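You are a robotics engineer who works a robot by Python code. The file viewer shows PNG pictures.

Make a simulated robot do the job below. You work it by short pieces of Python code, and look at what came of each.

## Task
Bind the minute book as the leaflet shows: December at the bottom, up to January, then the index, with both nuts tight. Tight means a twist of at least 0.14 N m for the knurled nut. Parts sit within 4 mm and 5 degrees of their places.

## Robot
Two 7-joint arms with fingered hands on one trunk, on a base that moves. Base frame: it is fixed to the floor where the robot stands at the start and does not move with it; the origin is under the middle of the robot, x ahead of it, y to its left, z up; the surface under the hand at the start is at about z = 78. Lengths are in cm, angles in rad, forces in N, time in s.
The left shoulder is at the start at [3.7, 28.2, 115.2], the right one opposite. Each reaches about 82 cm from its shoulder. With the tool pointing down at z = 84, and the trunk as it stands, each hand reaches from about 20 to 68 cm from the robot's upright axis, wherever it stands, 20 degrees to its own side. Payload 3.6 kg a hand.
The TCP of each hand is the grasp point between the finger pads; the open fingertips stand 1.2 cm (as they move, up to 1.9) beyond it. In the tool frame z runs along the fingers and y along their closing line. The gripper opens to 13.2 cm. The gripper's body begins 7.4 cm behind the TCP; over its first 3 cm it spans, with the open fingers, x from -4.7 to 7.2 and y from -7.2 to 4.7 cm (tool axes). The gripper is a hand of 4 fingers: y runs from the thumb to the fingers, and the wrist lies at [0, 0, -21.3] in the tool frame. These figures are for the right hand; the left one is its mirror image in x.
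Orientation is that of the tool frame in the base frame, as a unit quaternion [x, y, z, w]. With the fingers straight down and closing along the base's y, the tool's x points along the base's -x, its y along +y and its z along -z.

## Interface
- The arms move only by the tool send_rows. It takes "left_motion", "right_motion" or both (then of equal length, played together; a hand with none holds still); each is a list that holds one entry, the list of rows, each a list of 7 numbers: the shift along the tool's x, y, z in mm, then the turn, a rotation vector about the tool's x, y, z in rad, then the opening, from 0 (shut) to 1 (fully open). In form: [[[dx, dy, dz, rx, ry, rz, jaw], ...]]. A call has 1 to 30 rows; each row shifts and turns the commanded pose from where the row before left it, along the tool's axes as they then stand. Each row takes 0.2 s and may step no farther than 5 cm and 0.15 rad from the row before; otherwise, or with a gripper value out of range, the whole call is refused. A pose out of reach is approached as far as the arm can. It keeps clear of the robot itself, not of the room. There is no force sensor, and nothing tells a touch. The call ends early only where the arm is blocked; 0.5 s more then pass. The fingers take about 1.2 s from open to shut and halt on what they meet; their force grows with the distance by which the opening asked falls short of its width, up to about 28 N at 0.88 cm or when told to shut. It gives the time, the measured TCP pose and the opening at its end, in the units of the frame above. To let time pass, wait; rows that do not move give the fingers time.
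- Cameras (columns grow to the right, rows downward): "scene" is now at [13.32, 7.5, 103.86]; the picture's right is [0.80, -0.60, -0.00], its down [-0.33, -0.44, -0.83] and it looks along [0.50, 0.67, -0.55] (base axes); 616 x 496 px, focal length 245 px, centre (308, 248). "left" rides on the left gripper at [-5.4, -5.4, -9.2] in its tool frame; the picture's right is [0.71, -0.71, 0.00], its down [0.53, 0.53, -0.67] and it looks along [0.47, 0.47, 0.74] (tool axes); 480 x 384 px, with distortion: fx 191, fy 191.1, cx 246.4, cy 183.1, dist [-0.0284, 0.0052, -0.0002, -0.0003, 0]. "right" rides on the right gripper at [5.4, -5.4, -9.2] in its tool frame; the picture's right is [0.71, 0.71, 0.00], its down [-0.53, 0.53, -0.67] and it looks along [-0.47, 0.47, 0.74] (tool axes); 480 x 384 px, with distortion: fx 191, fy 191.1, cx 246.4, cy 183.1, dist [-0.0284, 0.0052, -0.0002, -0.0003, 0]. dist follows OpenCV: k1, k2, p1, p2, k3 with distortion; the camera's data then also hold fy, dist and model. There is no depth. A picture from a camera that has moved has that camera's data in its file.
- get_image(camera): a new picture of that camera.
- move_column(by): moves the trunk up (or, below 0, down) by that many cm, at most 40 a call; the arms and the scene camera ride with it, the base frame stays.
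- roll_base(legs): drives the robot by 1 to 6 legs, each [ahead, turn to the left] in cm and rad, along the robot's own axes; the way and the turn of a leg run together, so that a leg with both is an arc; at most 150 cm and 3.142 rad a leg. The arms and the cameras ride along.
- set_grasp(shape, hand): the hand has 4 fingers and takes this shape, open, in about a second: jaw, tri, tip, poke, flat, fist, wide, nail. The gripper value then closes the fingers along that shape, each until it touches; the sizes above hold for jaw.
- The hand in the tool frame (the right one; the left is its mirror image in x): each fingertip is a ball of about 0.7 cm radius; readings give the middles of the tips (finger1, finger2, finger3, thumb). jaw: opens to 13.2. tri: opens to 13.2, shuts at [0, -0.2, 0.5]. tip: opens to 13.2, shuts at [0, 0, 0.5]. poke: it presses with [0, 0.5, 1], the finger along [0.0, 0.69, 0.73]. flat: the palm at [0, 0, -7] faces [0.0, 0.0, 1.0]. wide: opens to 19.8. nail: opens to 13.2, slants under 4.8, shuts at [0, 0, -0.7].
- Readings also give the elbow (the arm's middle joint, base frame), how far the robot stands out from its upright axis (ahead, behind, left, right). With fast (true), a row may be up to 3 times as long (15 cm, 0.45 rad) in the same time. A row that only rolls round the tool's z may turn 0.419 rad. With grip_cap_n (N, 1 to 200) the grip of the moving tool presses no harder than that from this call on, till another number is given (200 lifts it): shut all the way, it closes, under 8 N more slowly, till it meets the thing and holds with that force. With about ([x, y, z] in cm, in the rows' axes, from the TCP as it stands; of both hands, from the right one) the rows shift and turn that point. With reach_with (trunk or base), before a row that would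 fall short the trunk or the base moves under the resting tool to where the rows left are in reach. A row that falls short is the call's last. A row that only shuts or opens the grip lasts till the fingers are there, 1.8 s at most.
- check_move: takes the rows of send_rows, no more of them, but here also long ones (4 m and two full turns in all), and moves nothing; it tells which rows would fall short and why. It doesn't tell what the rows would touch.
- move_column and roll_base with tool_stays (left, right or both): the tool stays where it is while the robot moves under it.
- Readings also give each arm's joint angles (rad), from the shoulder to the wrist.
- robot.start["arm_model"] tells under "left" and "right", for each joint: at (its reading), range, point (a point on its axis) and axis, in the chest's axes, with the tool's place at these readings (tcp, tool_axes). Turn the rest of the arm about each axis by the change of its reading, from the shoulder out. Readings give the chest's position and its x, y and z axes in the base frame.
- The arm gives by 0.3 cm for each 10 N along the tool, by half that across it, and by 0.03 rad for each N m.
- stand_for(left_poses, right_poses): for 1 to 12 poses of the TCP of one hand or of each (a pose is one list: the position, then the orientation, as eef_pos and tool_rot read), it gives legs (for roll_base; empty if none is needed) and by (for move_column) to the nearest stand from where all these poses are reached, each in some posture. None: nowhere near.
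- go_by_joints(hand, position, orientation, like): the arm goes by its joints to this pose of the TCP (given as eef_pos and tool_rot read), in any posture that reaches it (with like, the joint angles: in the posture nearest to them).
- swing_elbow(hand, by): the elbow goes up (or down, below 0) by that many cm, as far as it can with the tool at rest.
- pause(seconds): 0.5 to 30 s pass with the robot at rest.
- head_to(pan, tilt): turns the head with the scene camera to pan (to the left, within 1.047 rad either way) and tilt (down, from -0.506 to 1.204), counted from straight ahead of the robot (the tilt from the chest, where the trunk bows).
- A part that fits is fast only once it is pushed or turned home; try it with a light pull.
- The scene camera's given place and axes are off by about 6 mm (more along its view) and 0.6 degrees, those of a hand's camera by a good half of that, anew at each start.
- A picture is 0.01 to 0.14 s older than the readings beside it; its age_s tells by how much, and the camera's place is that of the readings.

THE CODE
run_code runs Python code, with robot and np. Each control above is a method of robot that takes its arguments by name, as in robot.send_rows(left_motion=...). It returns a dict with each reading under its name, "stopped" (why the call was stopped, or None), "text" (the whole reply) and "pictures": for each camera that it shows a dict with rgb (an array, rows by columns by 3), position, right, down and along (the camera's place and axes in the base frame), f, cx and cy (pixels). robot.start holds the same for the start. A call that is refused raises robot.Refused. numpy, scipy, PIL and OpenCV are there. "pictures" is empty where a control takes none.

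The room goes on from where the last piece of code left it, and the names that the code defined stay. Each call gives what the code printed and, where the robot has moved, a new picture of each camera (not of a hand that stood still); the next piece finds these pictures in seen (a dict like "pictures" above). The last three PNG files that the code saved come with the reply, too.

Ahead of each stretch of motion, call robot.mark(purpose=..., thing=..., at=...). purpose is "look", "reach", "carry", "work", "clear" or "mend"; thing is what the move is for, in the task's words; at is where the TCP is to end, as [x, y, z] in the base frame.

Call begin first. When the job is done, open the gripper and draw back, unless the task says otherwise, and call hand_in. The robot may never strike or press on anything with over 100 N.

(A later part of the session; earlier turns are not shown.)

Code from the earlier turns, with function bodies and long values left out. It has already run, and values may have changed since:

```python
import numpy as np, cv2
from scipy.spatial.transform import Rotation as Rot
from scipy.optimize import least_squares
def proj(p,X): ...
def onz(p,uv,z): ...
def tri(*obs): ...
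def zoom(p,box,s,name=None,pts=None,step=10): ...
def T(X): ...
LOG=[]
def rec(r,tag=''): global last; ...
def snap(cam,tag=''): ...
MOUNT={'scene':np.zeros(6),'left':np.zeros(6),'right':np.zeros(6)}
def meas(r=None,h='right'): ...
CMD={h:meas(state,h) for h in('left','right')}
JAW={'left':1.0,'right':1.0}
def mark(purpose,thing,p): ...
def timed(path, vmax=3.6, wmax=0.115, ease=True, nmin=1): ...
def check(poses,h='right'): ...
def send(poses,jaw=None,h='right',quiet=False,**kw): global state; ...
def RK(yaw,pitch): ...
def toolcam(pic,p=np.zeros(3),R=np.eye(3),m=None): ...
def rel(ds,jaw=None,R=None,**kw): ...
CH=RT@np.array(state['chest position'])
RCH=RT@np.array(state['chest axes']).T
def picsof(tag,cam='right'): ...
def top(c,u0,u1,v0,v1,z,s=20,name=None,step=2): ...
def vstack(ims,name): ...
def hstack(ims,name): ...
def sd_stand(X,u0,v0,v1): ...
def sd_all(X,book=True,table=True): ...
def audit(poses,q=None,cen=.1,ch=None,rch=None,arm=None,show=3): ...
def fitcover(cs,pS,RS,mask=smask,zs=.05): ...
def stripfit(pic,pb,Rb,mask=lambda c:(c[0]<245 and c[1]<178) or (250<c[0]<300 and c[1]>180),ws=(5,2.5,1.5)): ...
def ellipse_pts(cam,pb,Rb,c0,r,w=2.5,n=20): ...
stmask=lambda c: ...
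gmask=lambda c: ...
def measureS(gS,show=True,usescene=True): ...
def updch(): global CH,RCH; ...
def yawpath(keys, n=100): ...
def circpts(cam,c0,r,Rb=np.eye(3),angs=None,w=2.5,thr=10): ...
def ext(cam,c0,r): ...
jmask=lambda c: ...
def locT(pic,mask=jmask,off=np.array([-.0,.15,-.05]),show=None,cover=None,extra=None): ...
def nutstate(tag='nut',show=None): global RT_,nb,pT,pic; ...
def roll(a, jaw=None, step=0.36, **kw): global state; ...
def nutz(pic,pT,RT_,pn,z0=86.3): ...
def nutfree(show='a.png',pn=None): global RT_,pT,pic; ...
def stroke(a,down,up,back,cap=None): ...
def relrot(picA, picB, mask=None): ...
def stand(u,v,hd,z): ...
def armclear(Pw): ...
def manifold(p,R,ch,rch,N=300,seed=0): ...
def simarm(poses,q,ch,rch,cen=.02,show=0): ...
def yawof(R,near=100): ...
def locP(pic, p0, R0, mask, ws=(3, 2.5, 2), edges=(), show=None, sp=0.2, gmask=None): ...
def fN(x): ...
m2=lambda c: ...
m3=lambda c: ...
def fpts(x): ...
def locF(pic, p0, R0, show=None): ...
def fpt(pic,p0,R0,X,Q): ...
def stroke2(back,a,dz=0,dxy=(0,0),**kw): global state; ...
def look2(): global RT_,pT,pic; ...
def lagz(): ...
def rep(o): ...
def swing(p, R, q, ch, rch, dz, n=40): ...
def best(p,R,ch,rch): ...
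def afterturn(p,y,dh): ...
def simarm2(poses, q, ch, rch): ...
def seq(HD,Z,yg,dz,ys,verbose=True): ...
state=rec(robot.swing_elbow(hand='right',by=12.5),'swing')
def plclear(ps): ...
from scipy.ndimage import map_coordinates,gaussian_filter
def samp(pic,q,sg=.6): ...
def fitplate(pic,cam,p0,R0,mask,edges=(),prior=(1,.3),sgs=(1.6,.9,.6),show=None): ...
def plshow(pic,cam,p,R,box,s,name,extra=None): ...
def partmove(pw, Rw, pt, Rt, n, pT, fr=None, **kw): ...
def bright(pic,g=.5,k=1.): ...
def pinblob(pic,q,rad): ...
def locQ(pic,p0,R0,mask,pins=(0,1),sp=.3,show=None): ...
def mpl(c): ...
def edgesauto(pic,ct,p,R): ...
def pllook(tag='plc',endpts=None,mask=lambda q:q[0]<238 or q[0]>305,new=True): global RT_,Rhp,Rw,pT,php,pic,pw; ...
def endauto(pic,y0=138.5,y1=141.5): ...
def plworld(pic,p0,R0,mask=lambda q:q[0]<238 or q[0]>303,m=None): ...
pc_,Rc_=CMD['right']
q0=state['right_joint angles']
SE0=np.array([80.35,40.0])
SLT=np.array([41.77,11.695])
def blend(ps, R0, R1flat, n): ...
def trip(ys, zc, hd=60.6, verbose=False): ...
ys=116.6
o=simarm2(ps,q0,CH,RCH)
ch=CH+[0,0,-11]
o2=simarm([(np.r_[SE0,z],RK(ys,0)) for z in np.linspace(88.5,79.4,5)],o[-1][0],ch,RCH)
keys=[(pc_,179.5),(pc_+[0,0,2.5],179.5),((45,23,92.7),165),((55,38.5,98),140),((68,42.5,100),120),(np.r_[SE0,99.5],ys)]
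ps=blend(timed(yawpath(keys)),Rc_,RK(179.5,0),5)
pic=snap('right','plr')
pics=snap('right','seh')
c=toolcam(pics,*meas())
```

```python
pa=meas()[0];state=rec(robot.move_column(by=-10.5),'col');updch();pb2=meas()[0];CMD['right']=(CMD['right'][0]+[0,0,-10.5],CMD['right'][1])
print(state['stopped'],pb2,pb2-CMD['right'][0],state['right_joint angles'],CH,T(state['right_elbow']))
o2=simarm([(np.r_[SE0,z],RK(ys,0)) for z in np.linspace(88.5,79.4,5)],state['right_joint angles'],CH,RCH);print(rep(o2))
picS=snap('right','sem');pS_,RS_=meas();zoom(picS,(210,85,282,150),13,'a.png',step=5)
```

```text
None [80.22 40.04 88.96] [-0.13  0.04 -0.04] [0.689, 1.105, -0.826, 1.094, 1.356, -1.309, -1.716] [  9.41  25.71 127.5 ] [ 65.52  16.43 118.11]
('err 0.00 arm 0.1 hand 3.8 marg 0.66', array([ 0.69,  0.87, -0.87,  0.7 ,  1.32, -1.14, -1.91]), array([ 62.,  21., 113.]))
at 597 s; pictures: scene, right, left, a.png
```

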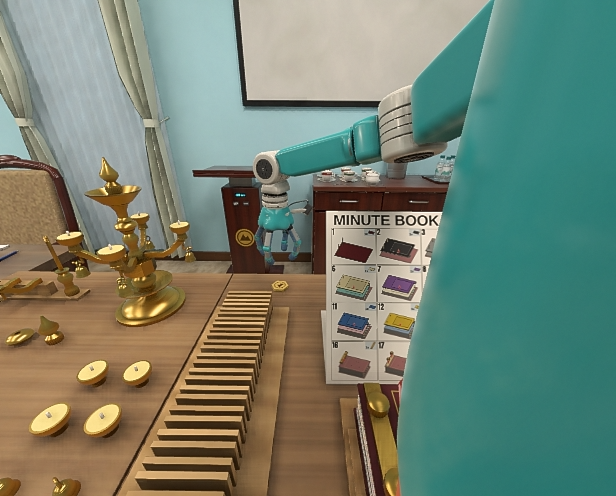

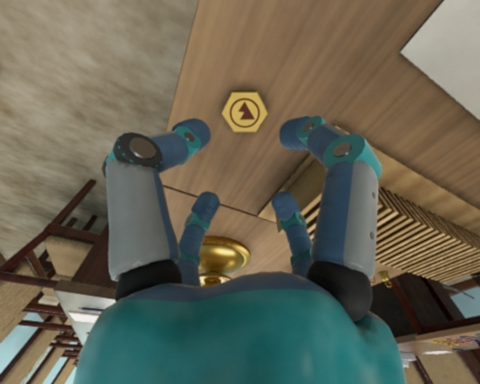

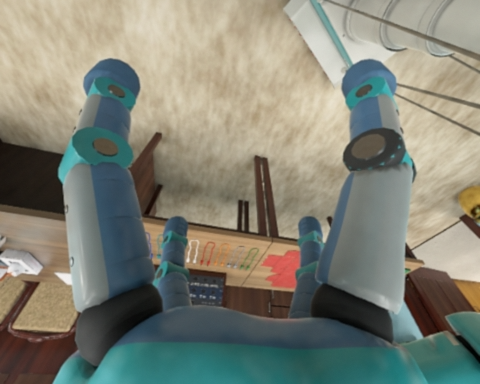

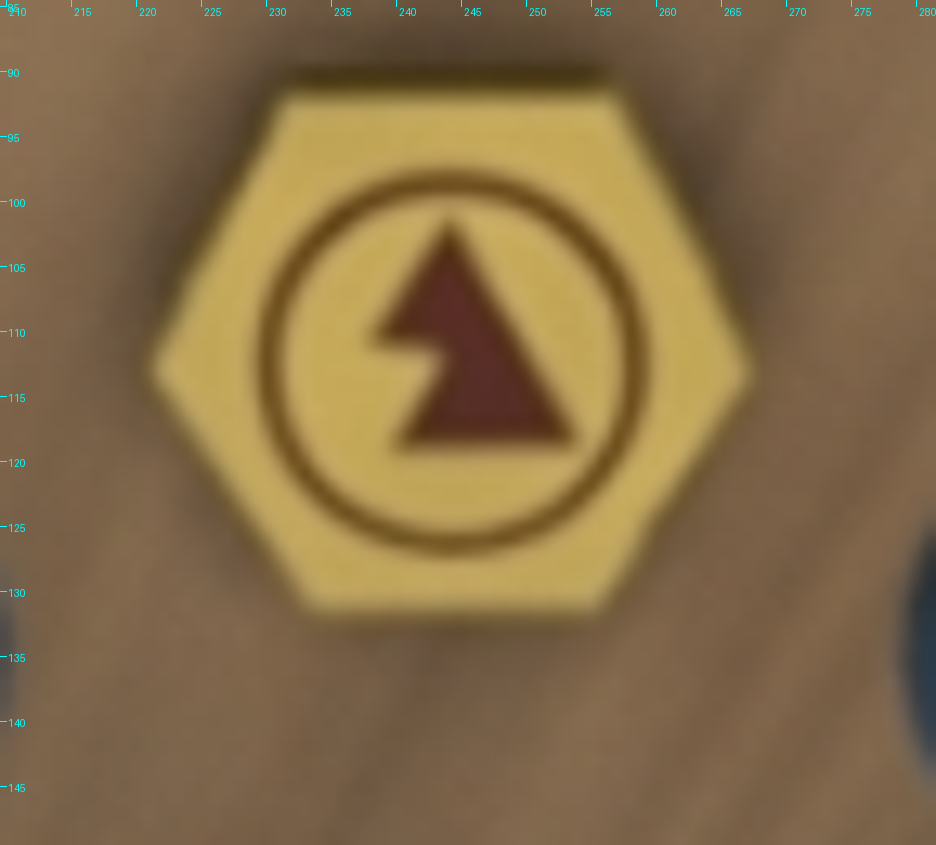

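```python
cS=toolcam(picS,pS_,RS_);HQ=np.array([[231.3,91.7],[257,91.6],[267.7,113.1],[255.8,131.6],[233.3,131.6],[220.8,112.9]])
for zt in (78.9,79.05):
    X=onz(cS,HQ,zt);cen=X.mean(0);d=X-cen;print(zt,cen,np.linalg.norm(d,axis=1),np.degrees(np.arctan2(d[:,1],d[:,0]))%60,proj(cS,(X[0]+X[1])/2-[0,0,.75]))
for dz in (6,8,10):
    q1,E=swing(*CMD['right'],state['right_joint angles'],CH,RCH,dz)
    o2=simarm([(np.r_[SE0,z],RK(ys,0)) for z in np.linspace(88.5,79.4,5)],q1,CH,RCH);print(dz,E,q1,rep(o2))
```

```text
78.9 [80.38 40.01 78.9 ] [2.45 2.46 2.45 2.47 2.46 2.46] [27.62 26.42 26.72 27.85 26.39 26.7 ] [244.23  89.33]
79.05 [80.41 39.95 79.05] [2.44 2.44 2.43 2.45 2.44 2.44] [27.62 26.42 26.72 27.85 26.39 26.7 ] [244.23  89.32]
6 [ 66.36  18.87 124.3 ] [ 1.01  1.2  -1.5   1.08  1.77 -1.04 -1.72] ('err 0.00 arm 2.4 hand 3.8 marg 0.67', array([ 0.88,  0.94, -1.47,  0.7 ,  1.82, -0.95, -1.9 ]), array([ 64.,  23., 117.]))
8 [ 66.36  20.33 126.28] [ 1.15  1.19 -1.77  1.08  1.93 -0.95 -1.75] ('err 0.00 arm 3.0 hand 3.8 marg 0.67', array([ 0.95,  0.94, -1.7 ,  0.7 ,  2.01, -0.88, -1.93]), array([ 64.,  24., 118.]))
10 [ 66.04  22.41 128.3 ] [ 1.3   1.15 -2.07  1.08  2.16 -0.84 -1.83] ('err 0.00 arm 3.6 hand 3.8 marg 0.50', array([ 1.03,  0.92, -1.95,  0.7 ,  2.25, -0.81, -1.99]), array([ 64.,  25., 119.]))
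at 597 s; pictures: none, as the robot has not moved
```

```python
SE0=np.array([80.41,39.95]);ys=116.95
state=rec(robot.swing_elbow(hand='right',by=9),'swing');updch();print(state['stopped'],state['right_joint angles'],T(state['right_elbow']),meas()[0])
off=meas()[0]-CMD['right'][0]
ps=timed(yawpath([(CMD['right'][0],116.6),(np.r_[SE0,81.6]-off*[1,1,0]+[0,0,.1],ys)]),vmax=2.8)
o=simarm(ps+[(np.r_[SE0,79.4],RK(ys,0))],state['right_joint angles'],CH,RCH);print(rep(o))
if min(a[2] for a in o)>2.3 and not state['stopped']:
    send(ps);pic=snap('right','sel');zoom(pic,(200,115,290,190),10,'a.png',step=5)
```

```text
None [1.189, 1.194, -1.84, 1.105, 1.976, -0.915, -1.756] [ 66.38  20.47 126.71] [80.24 40.05 88.74]
('err 0.00 arm 3.3 hand 3.9 marg 0.70', array([ 0.98,  0.95, -1.77,  0.74,  2.06, -0.86, -1.93]), array([ 64.,  24., 118.]))
t=600.6 n=4 at [80.39 40.04 81.47] dp [-0.13  0.14 -0.23] drot(mrad) [ 1.79  0.89 -2.89] w 6.23 q [1.016, 1.018, -1.759, 0.843, 2.012, -0.867, -1.874] chest 127.23
at 601 s; pictures: scene, right, a.png
```

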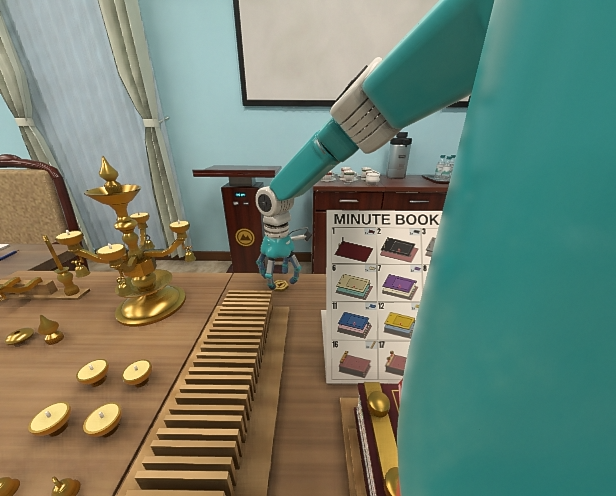

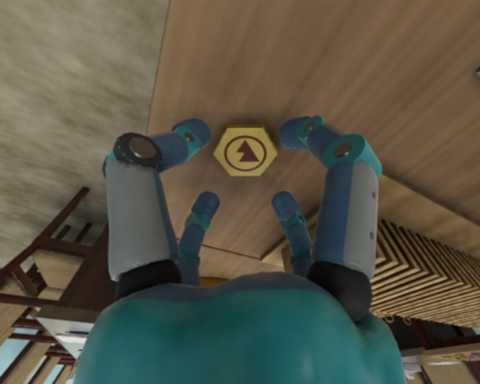

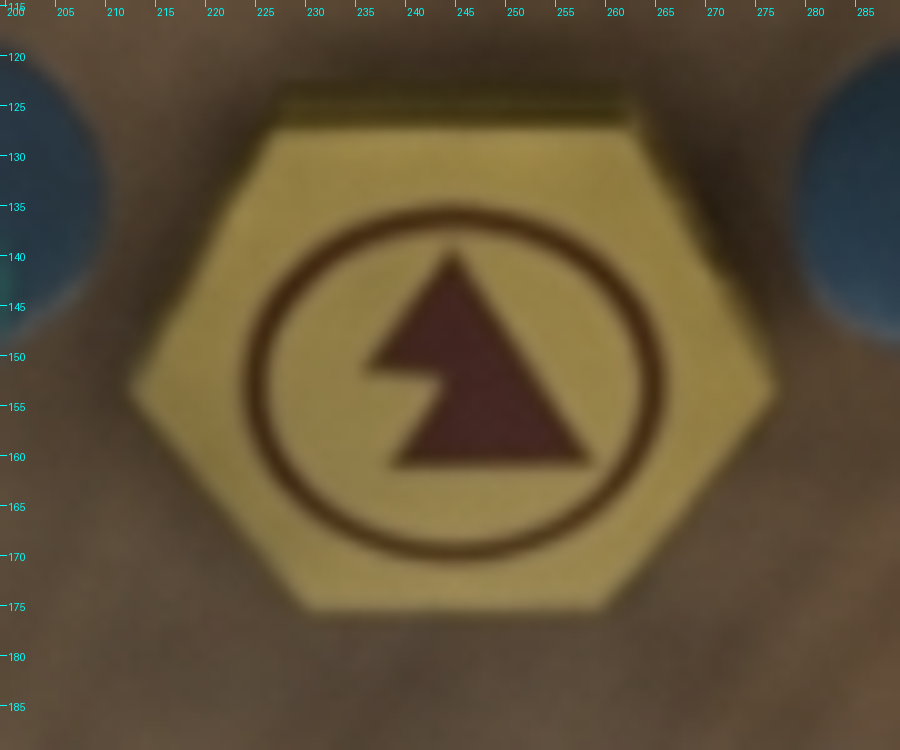

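```python
pL_,RL_=meas();picL=pic;cL=toolcam(pic,pL_,RL_);HL=np.array([[226.8,127.4],[262.8,127.2],[277.5,153.4],[260,175.5],[230.3,175.6],[212.3,153.4]])
for zt in (78.9,79.05,79.2):
    X=onz(cL,HL,zt);cen=X.mean(0);d=X-cen;print(zt,cen,np.linalg.norm(d,axis=1).mean(),np.degrees(np.arctan2(d[:,1],d[:,0]))%60,proj(cL,(X[0]+X[1])/2-[0,0,.75]))
print([tri((cS,a),(cL,b))[0].round(2) for a,b in zip(HQ,HL)])
X=onz(cL,HL,79.05).mean(0);dxy=X[:2]-pL_[:2];print(dxy)
if np.abs(dxy).max()<.4:
    rel([[*dxy,-1.1],[*dxy,-1.85],[*dxy,79.37-pL_[2]]]);print(state['right_fingertips'])
    rel([[0,0,0]],jaw=[0],grip_cap_n=9);print(state['right_fingertips']);picG=snap('right','seg');pG_,RG_=meas()
    zoom(picG,(200,130,290,210),10,'a.png',step=5)
```

```text
78.9 [80.38 40.06 78.9 ] 2.4665047354169523 [26.96 27.05 27.48 26.87 27.26 26.35] [244.86 122.52]
79.05 [80.42 39.97 79.05] 2.436123083373118 [26.96 27.05 27.48 26.87 27.26 26.35] [244.86 122.46]
79.2 [80.47 39.88 79.2 ] 2.4057414313292815 [26.96 27.05 27.48 26.87 27.26 26.35] [244.86 122.4 ]
[array([82.46, 38.64, 79.06]), array([80.26, 37.54, 78.99]), array([78.21, 38.9 , 78.93]), array([78.38, 41.25, 79.11]), array([80.57, 42.33, 79.16]), array([82.6 , 41.06, 79.03])]
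[ 0.04 -0.07]
t=601.6 n=3 at [80.42 39.98 79.27] dp [-0.13  0.16 -0.33] drot(mrad) [-0.89  1.79 -2.89] w 6.23 q [0.967, 0.953, -1.728, 0.737, 2.028, -0.867, -1.927] chest 127.23
[[3.71, 0.02, 0.51], [0.01, 3.82, 0.52], [-3.74, -0.06, 0.52], [-0.03, -3.75, 0.53]]
t=603.1 n=1 at [80.45 39.93 79.3 ] dp [-0.1  0.1 -0.3] drot(mrad) [ 1.79  0.89 -2.89] w 3.88 q [0.967, 0.956, -1.728, 0.738, 2.028, -0.867, -1.927] chest 127.23
[[2.6, 0.0, 0.49], [-0.02, 2.73, 0.51], [-2.63, -0.04, 0.47], [0.02, -2.51, 0.56]]
at 603 s; pictures: scene, right, a.png
```

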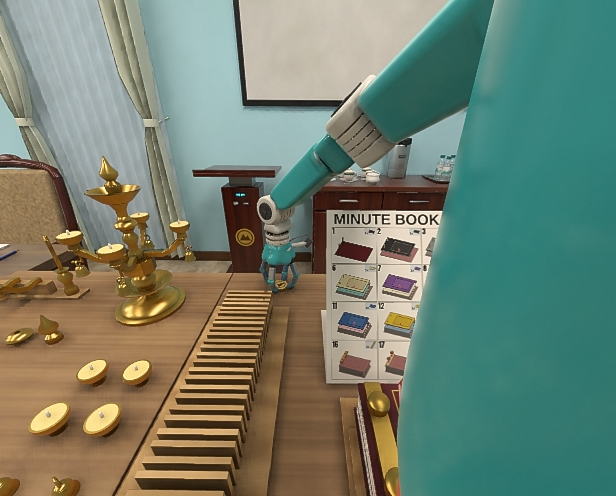

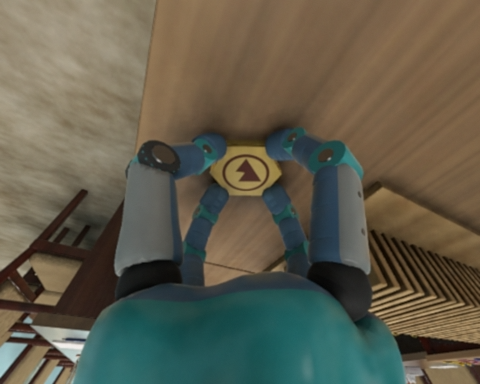

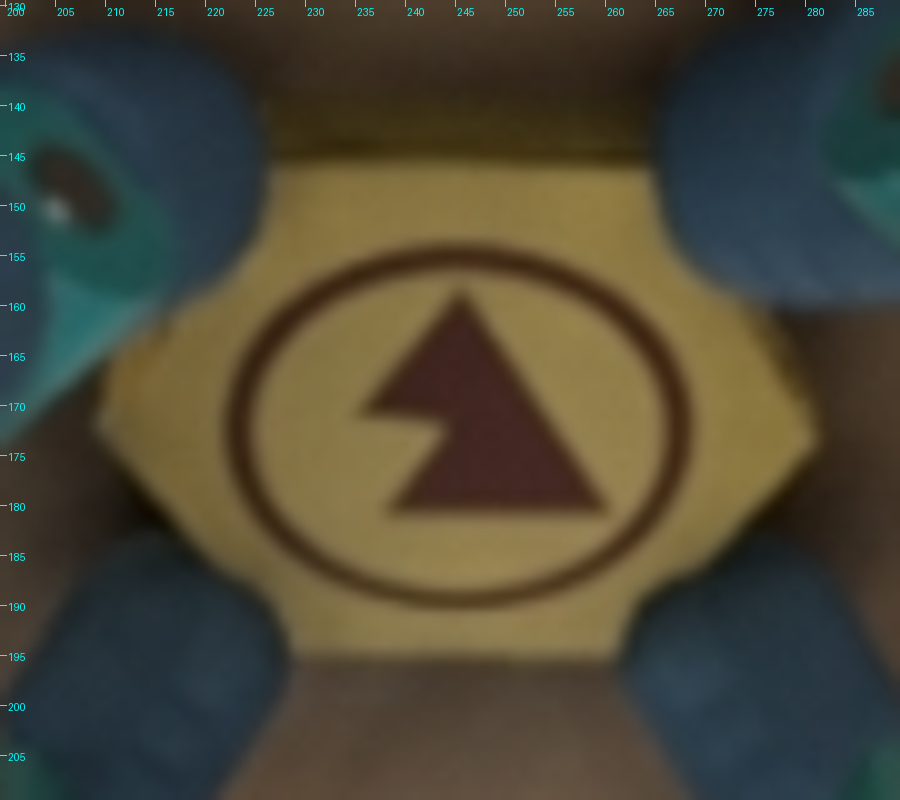

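```python
mark('carry','seal onto the cover',np.r_[SLT,86.5])
rel([[0,0,.6],[0,0,1.4],[0,0,2.5],[0,0,4],[0,0,5.3]]);print(state['right_fingertips'])
pic=snap('right','sel2')
# seal frame: X = emblem's up, Z up, origin at the middle of its top face
pE0=np.r_[X[:2],79.05];RE0=Rot.from_euler('z',57.0,degrees=True).as_matrix()
gx,gy=np.meshgrid(np.arange(-1.75,1.76,.05),np.arange(-1.75,1.76,.05));XE=np.c_[gx.ravel(),gy.ravel(),0*gx.ravel()];XE=XE[np.linalg.norm(XE,axis=1)<1.75]
def gch(pic,sg):g=pic['rgb'].astype(float);return gaussian_filter(g[...,1],sg)
def fitseal(pic,cam,p0,R0,prior=(.5,.1),sgs=(2.5,1.5,.8)):
    p,R=p0.copy(),R0.copy();q=proj(cL,pE0+XE@RE0.T)
    for sg in sgs:
        t=map_coordinates(gch(picL,sg),[q[:,1],q[:,0]],order=1);g=gch(pic,sg*1.08);A=np.c_[np.ones(len(XE)),XE[:,:2]];A=np.c_[A,A*t[:,None]/t.mean()]
        def f(x):
            p1=p+x[:3];R1=Rot.from_rotvec(x[3:]).as_matrix()@R;u=proj(cam,p1+XE@R1.T);s=map_coordinates(g,[u[:,1],u[:,0]],order=1,mode='nearest');r=s-A@np.linalg.lstsq(A,s,rcond=None)[0]
            return np.r_[r/s.std()*1.5,(p1-p0)/prior[0],Rot.from_matrix(R1@R0.T).as_rotvec()/prior[1]]
        o=least_squares(f,np.zeros(6),x_scale=[.05]*3+[.02]*3);p=p+o.x[:3];R=Rot.from_rotvec(o.x[3:]).as_matrix()@R
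    print(' seal',p.round(3),Rot.from_matrix(R).as_euler('ZYX',degrees=True),'rms',(o.fun[:-6]/1.5).std().round(2));return p,R
pse,Rse=fitseal(picG,toolcam(picG),RG_.T@(pE0-pG_),RG_.T@RE0)
pse,Rse=fitseal(pic,toolcam(pic),pse,Rse);zoom(pic,(200,130,290,210),10,'a.png',step=5)
```

```text
t=604.5 n=5 at [80.48 39.94 84.78] dp [-0.07  0.11 -0.12] drot(mrad) [ 0.    0.   -2.89] w 3.58 q [1.091, 1.107, -1.798, 0.97, 1.997, -0.883, -1.82] chest 127.24
[[2.3, 0.04, 0.44], [0.06, 2.28, 0.39], [-2.4, -0.02, 0.44], [0.0, -2.21, 0.5]]
 seal [-0.05  0.11  0.35] [-164.      0.04 -179.8 ] rms 0.11
 seal [-0.01 -0.07  0.87] [-167.3     0.35 -179.39] rms 0.42
at 605 s; pictures: scene, right, a.png
```

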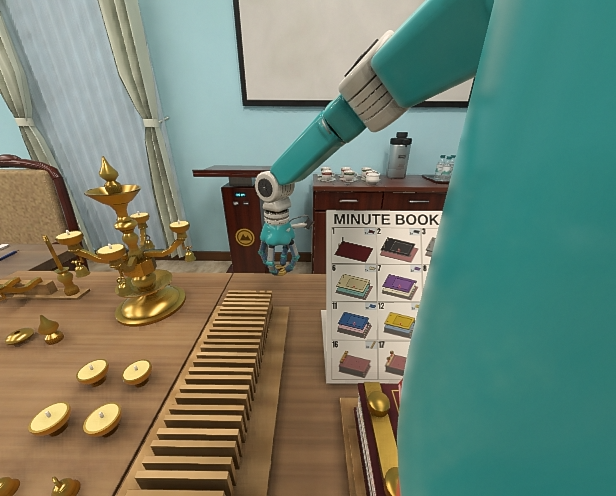

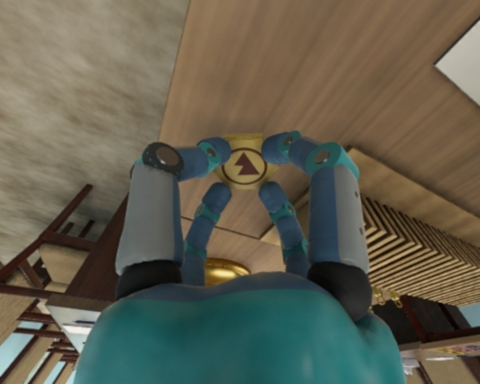

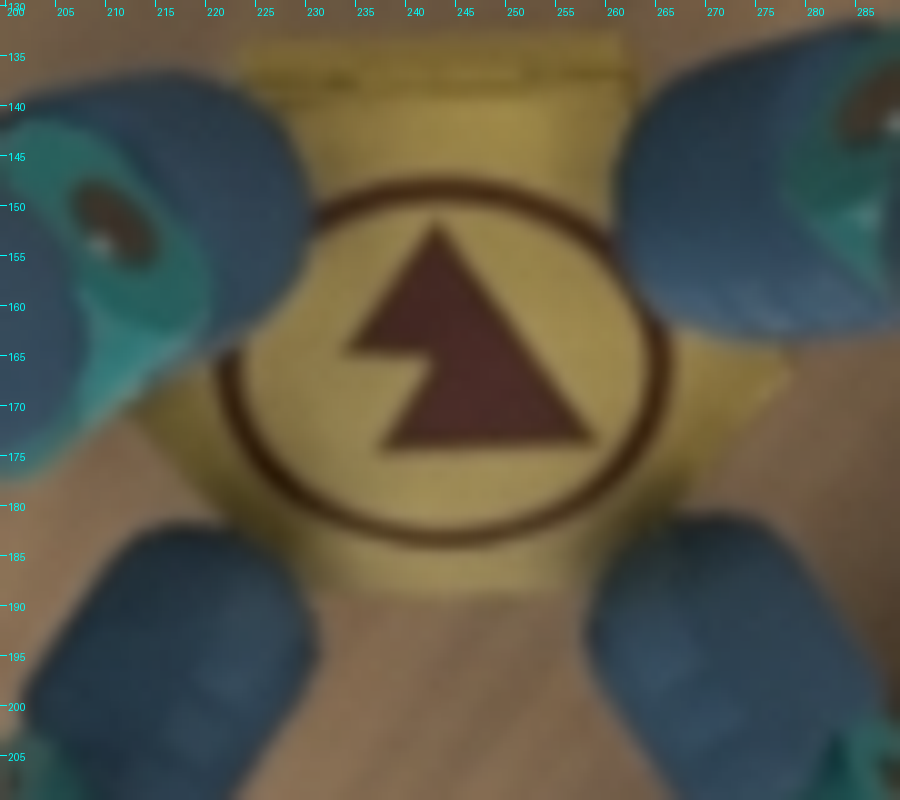

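```python
def ballpts(ct,X,r=.7,n=24):
    d=X-ct['position'];d/=np.linalg.norm(d);a=np.cross(d,[0,0,1.]);a/=np.linalg.norm(a);b=np.cross(d,a);t=np.arange(n)*2*np.pi/n
    return proj(ct,X+r*(np.cos(t)[:,None]*a+np.sin(t)[:,None]*b))
iL=[i for i,(t,r) in enumerate(LOG) if t=='sel'][-1];iG=[i for i,(t,r) in enumerate(LOG) if t=='seg'][-1]
ims=[]
for p_,st,nm in((picG,LOG[iG-1][1],'a.png'),(pic,state,'b.png'),(picL,LOG[iL-1][1],'c.png')):
    ct=toolcam(p_);pts=np.vstack([ballpts(ct,np.array(x)) for x in st['right_fingertips']]);zoom(bright(p_,.7,1.25),(185,110,305,220),9,nm,pts=pts,step=10)
print(MOUNT['right'])
```

```text
[-0.    0.   -0.    0.09 -0.01 -0.51]
at 605 s; pictures: a.png, b.png, c.png
```

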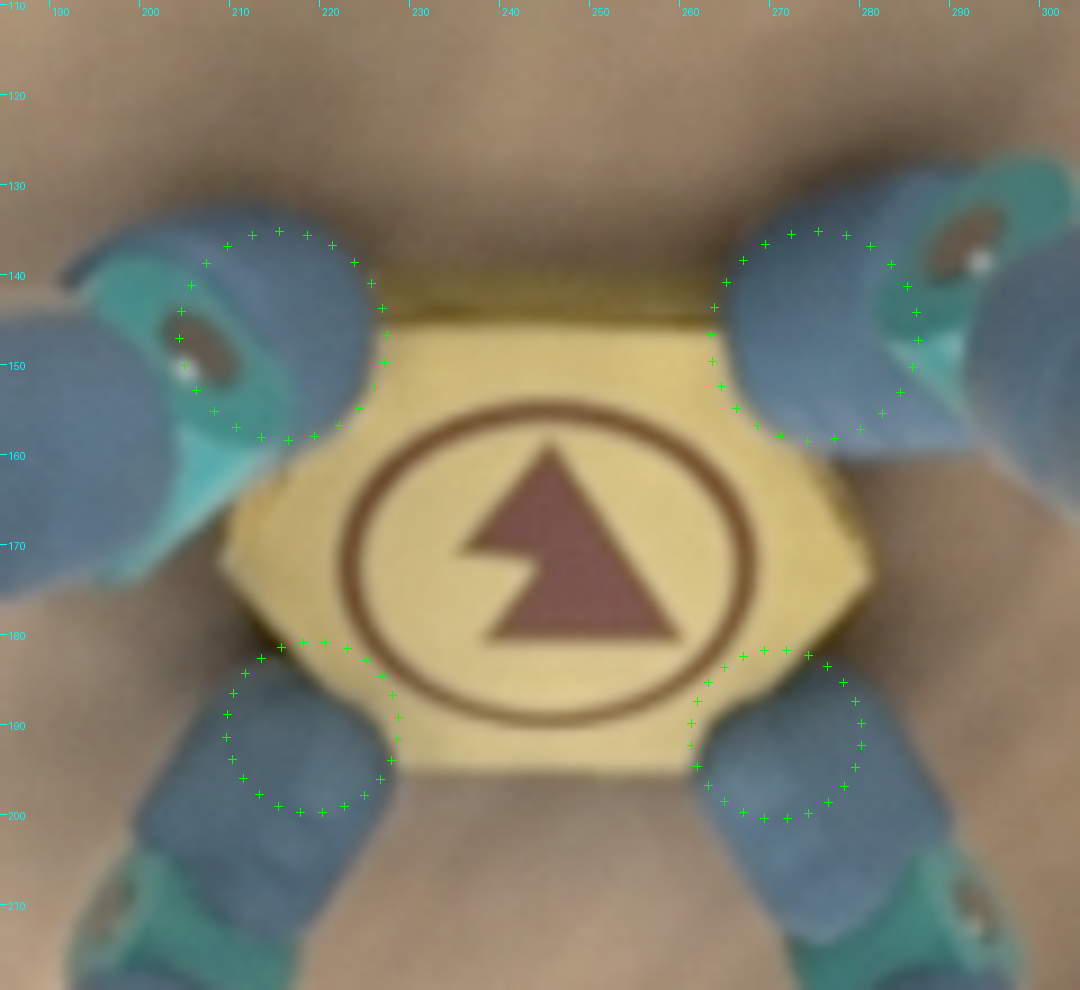

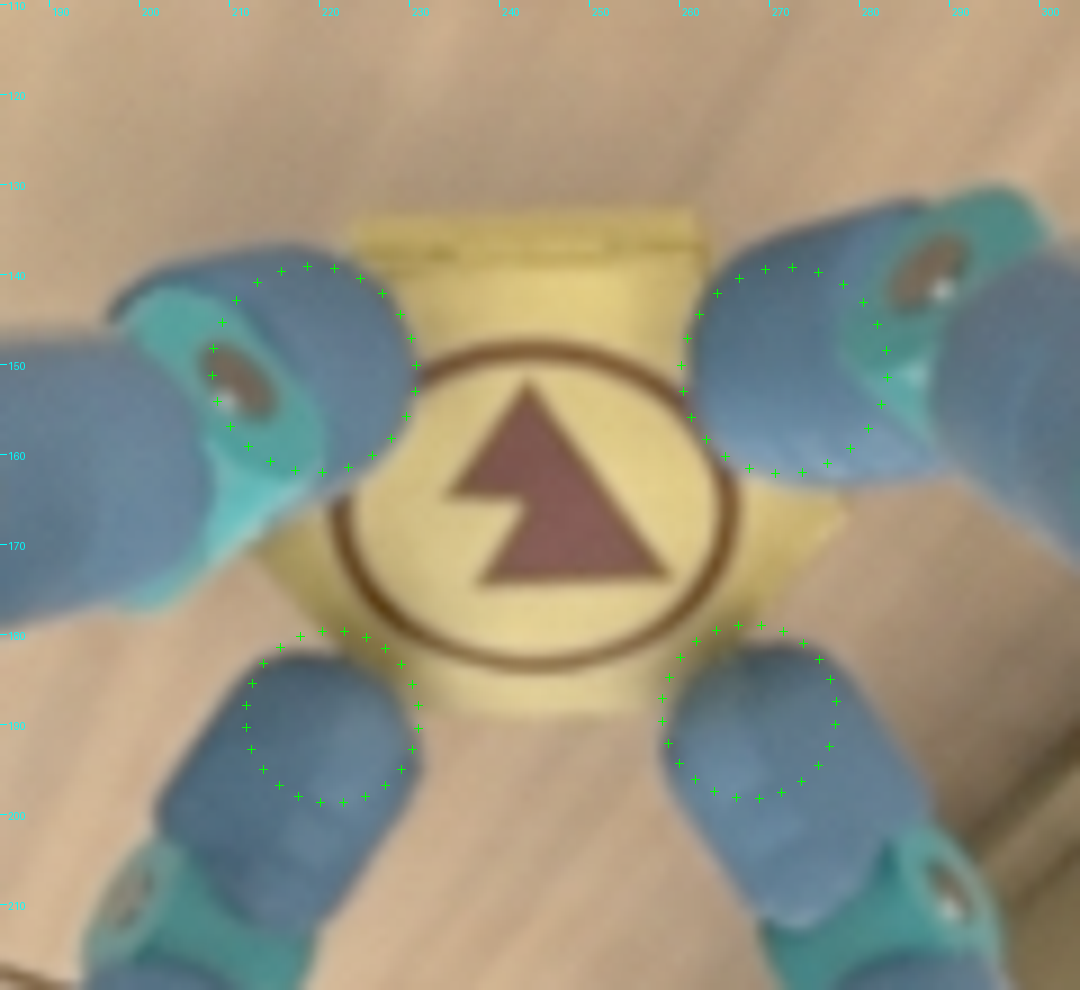

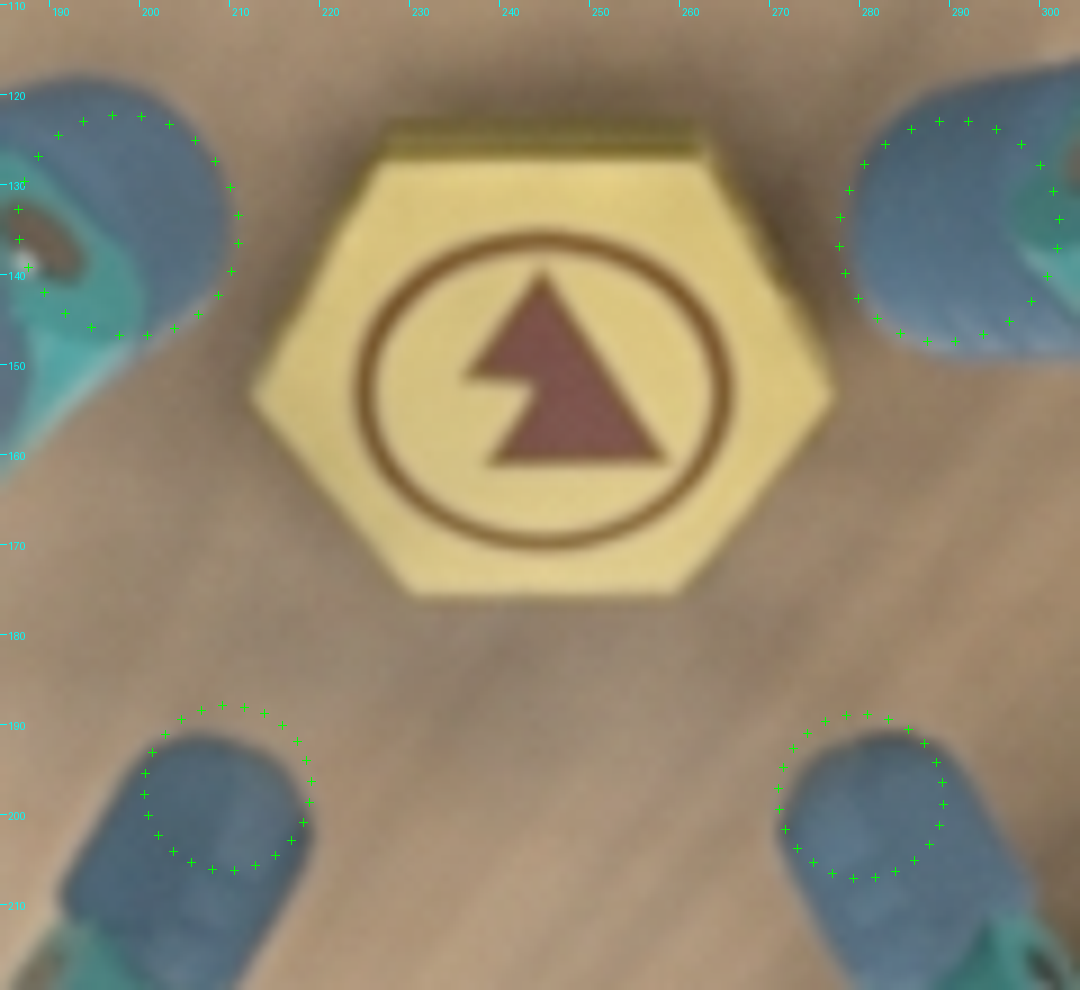

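```python
mark('mend','set the slipping seal down and regrip it',np.r_[SE0,79.85])
rel([[0,0,-.8],[0,0,-2.1],[0,0,-3.4],[0,0,-4.3],[0,0,-4.8]]);print(state['right_fingertips'])
pic=snap('right','sed');a=fitseal(pic,toolcam(pic),pse,Rse);p_,R_=meas();print(p_+R_@a[0]);zoom(pic,(190,120,300,210),8,'a.png',step=5)
iN=[i for i,(t,r) in enumerate(LOG) if 'right' in r.get('pictures',{}) and 374<i<383];print(iN)
hstack([zoom(LOG[i][1]['pictures']['right'],(100,60,400,280),2.2,step=20) for i in iN[:3]],'b.png')
```

```text
t=605.8 n=5 at [80.51 39.97 79.85] dp [-0.04  0.15 -0.25] drot(mrad) [ 1.79  0.89 -5.72] w 3.58 q [0.979, 0.974, -1.737, 0.77, 2.025, -0.866, -1.911] chest 127.24
[[2.3, 0.04, 0.44], [0.06, 2.28, 0.39], [-2.4, -0.02, 0.44], [0.0, -2.21, 0.5]]
 seal [-0.01 -0.08  0.86] [-167.17    0.22 -179.33] rms 0.41
[80.59 39.96 78.99]
[375, 377, 380, 382]
at 606 s; pictures: scene, right, a.png, b.png
```

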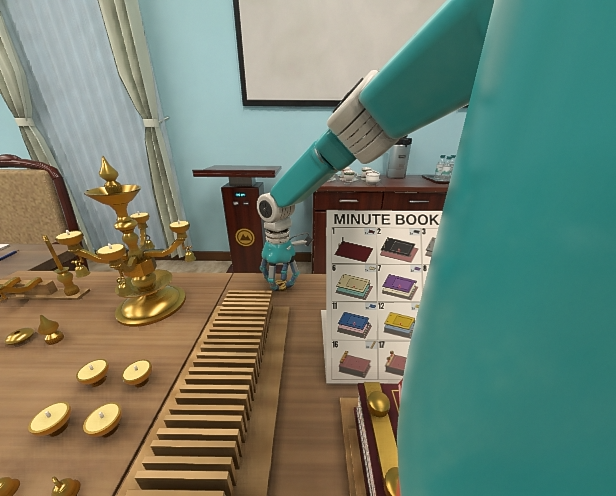

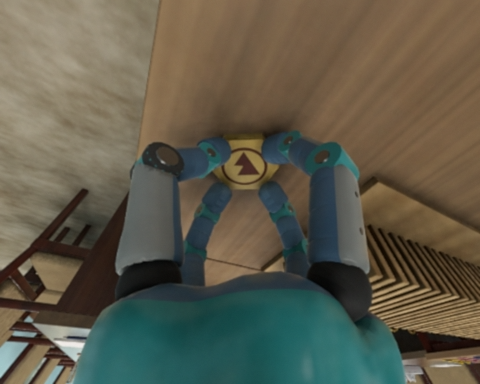

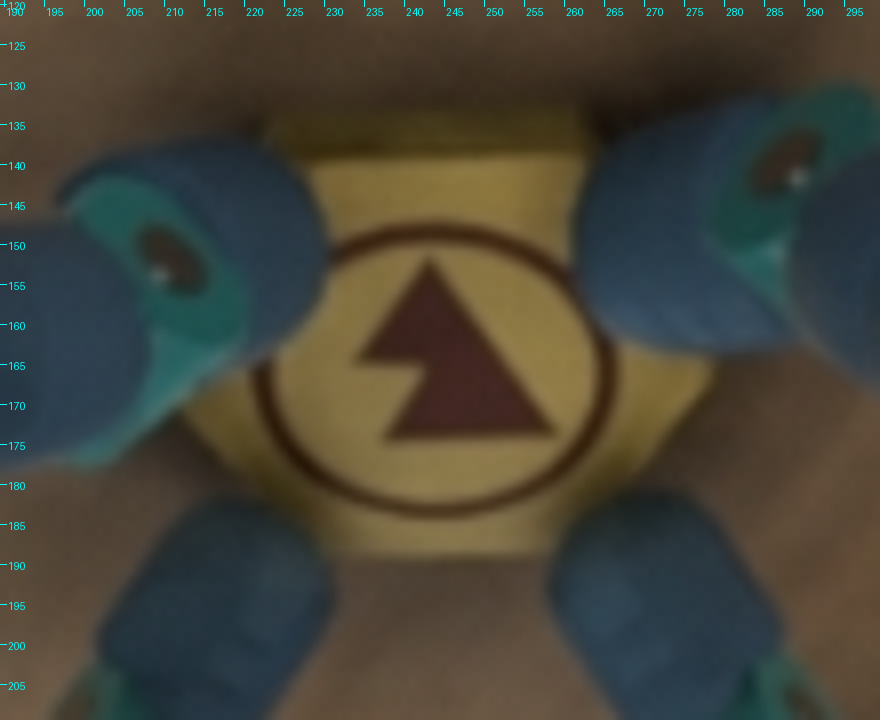

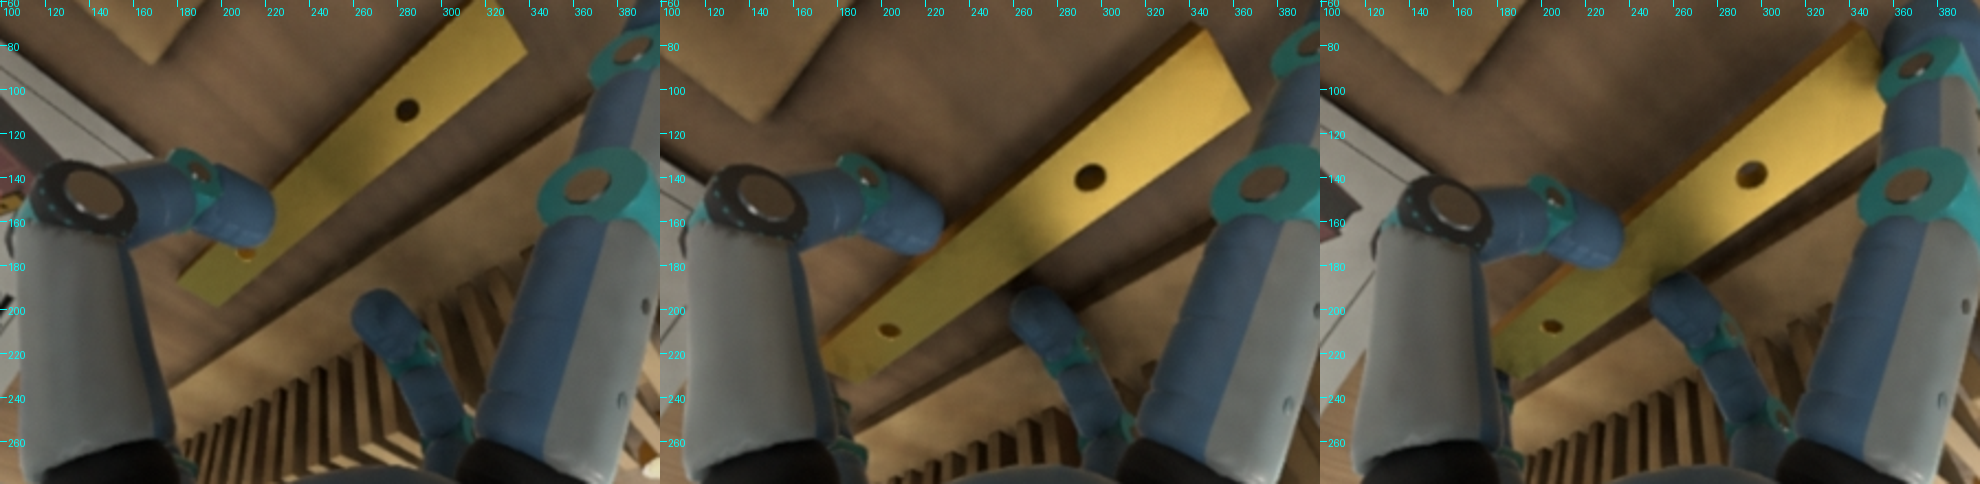

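```python
pw=p_+R_@a[0];Rw=R_@a[1];up=np.degrees(np.arctan2(Rw[1,0],Rw[0,0]));print(pw,up)
yn=up+120-45;pc_=CMD['right'][0]
send([(pc_,RK(116.95,0)),(pc_+[0,0,.6],RK(119,0)),(pc_+[0,0,1.1],RK(126.5,0)),(pc_+[0,0,1.3],RK(yn,0))],jaw=[5.4/13.2,6/13.2,7/13.2,8/13.2])
state=rec(robot.set_grasp(shape='nail',hand='right'),'grasp');JAW['right']=1.;print(state['right_fingertips'])
pic=snap('right','sen0');p_,R_=meas();a=fitseal(pic,toolcam(pic,p_,R_),pw,Rw);pw,Rw=a
rel([[0,0,0]],jaw=[4.75/13.2]);print(state['right_fingertips']);pic=snap('right','sen1');zoom(pic,(150,90,340,240),6,'a.png',step=10)
```

```text
[80.59 39.96 78.99] 58.79432928485857
t=607.8 n=4 at [80.37 39.81 81.04] dp [-0.18 -0.02 -0.36] drot(mrad) [ 0.63 -4.43  4.32] w 7.92 q [0.998, 1.011, -1.738, 0.831, 1.993, -0.867, -2.175] chest 127.52
[[9.19, -0.07, -0.61], [-0.08, 7.21, 0.47], [-9.16, 0.04, -0.55], [0.0, -7.18, 0.49]]
 seal [82.57 38.07 82.92] [76.95 23.45 30.36] rms 0.68
t=611.0 n=1 at [80.36 39.85 81.06] dp [-0.19  0.03 -0.34] drot(mrad) [-3.79 -5.06  4.32] w 4.84 q [1.0, 1.011, -1.74, 0.834, 1.991, -0.867, -2.169] chest 127.52
[[9.48, 0.08, -0.8], [0.06, 2.82, -0.8], [-9.57, -0.03, -0.89], [0.0, -3.1, -0.46]]
at 611 s; pictures: scene, right, a.png
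```

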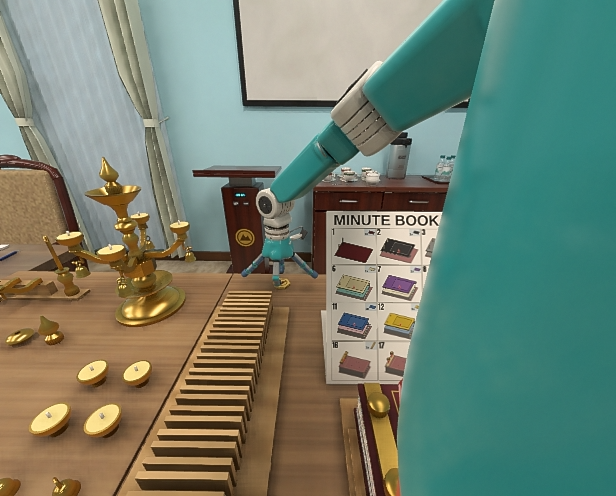

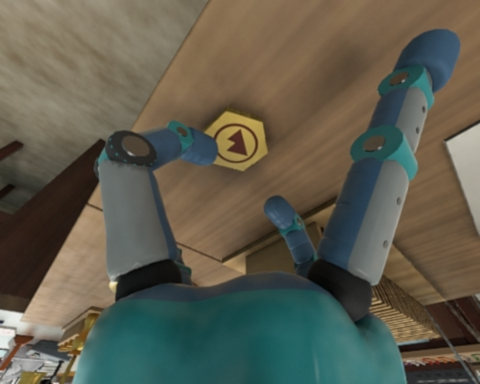

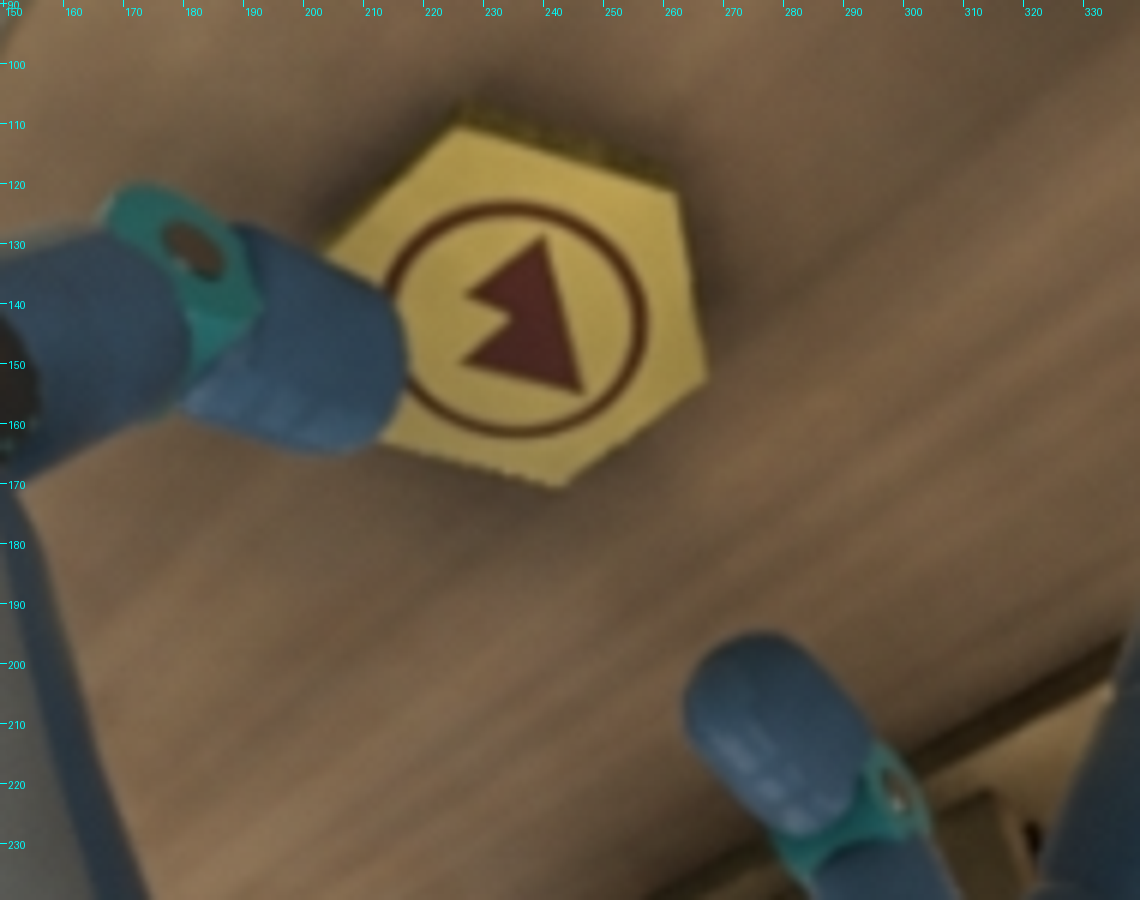

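```python
p_,R_=meas();c=toolcam(pic,p_,R_);X4=onz(c,np.array([[226,110.5],[262.3,121.7],[267.3,152.8],[242.5,170.7]]),79.05);cen=(X4[0]+X4[3])/2;d=X4-cen
print(cen,np.linalg.norm(d,axis=1),np.degrees(np.arctan2(d[:,1],d[:,0]))%60)
pic0=LOG[[i for i,(t,r) in enumerate(LOG) if t=='sen0'][-1]][1]['pictures']['right']
pw,Rw=fitseal(pic0,toolcam(pic0,p_,R_),cen,Rot.from_euler('z',59,degrees=True).as_matrix(),prior=(.3,.03))
zoom(pic0,(150,90,340,240),5,'a.png',step=10)
```

```text
[81.65 39.5  79.05] [2.39 2.42 2.39 2.39] [25.65 26.3  26.85 25.65]
 seal [81.58 39.56 78.86] [56.37 -0.34  0.38] rms 0.08
at 611 s; pictures: a.png
```

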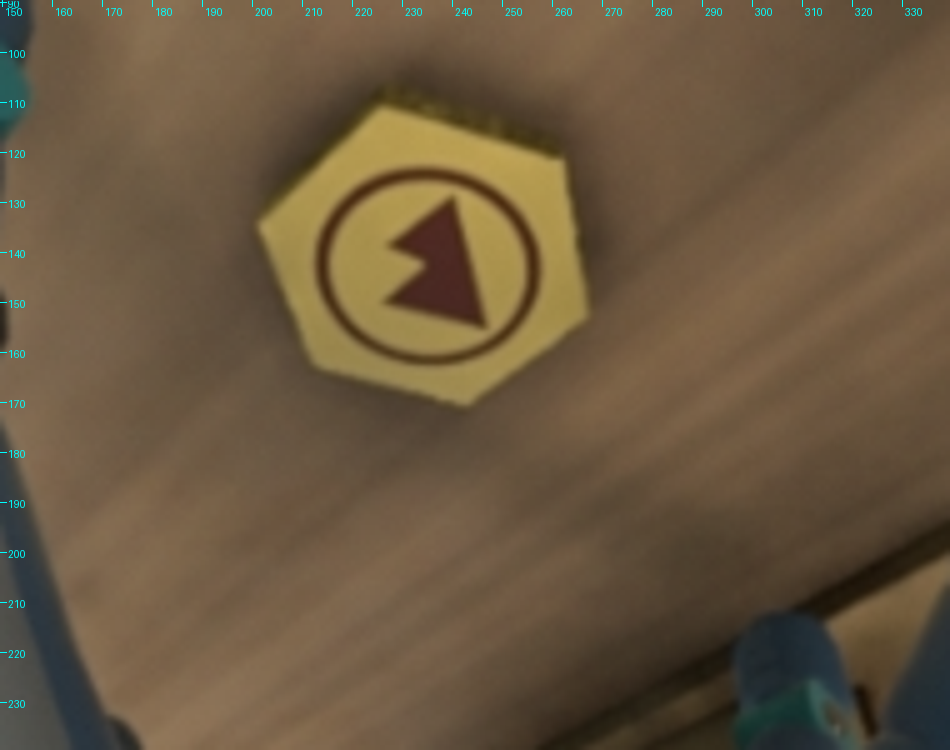

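```python
yn=56.3+75;Rn_=RK(yn,0);tgt=np.array([81.6,39.54,0])+Rn_@np.array([.2,.12,0]);off=meas()[0]-CMD['right'][0];off[:2]=[-.12,.08]
mark('reach','seal',np.r_[tgt[:2],78.25])
ps=[(np.r_[(tgt[:2]*.6+p_[:2]*.4),80.6]-off,RK(132.3,0)),(np.r_[tgt[:2],79.9]-off,Rn_),(np.r_[tgt[:2],79.3]-off,Rn_)]
print(check(ps+[(np.r_[tgt[:2],78]-off,Rn_)]),rep(simarm(ps+[(np.r_[tgt[:2],78.1],Rn_)],state['right_joint angles'],CH,RCH)))
send(ps);print(state['right_fingertips'])
pic=snap('right','sen2');p_,R_=meas();ct=toolcam(pic)
def fitseal2(pic,cam,p0,R0,hide=lambda q:np.zeros(len(q),bool),**kw):
    global XE
    X0=XE;XE=X0[~hide(proj(cam,p0+X0@R0.T))]
    try:return fitseal(pic,cam,p0,R0,**kw)
    finally:XE=X0
hid=lambda q:(q[:,0]<228)&(q[:,1]<172)
a=fitseal2(pic,ct,R_.T@(pw-p_),R_.T@Rw,hid,prior=(.3,.02))
zoom(pic,(170,110,320,235),7,'a.png',step=10,pts=np.vstack([ballpts(ct,np.array(x)) for x in state['right_fingertips']]))
```

```text
every row is in reach ('err 0.00 arm 1.6 hand 4.7 marg 0.53', array([ 0.92,  0.88, -1.67,  0.56,  2.06, -0.91, -2.29]), array([ 63.,  25., 116.]))
t=612.0 n=3 at [81.4  39.4  79.37] dp [-0.18  0.14 -0.27] drot(mrad) [-3.34 -2.21  0.65] w 4.84 q [0.946, 0.937, -1.695, 0.665, 2.035, -0.894, -2.239] chest 127.52
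[[9.21, 0.06, -0.61], [0.03, 2.97, -0.7], [-9.06, -0.06, -0.33], [-0.01, -3.13, -0.67]]
 seal [-0.35 -0.08  0.47] [-149.73    0.41 -179.1 ] rms 0.08
at 612 s; pictures: scene, right, a.png
```

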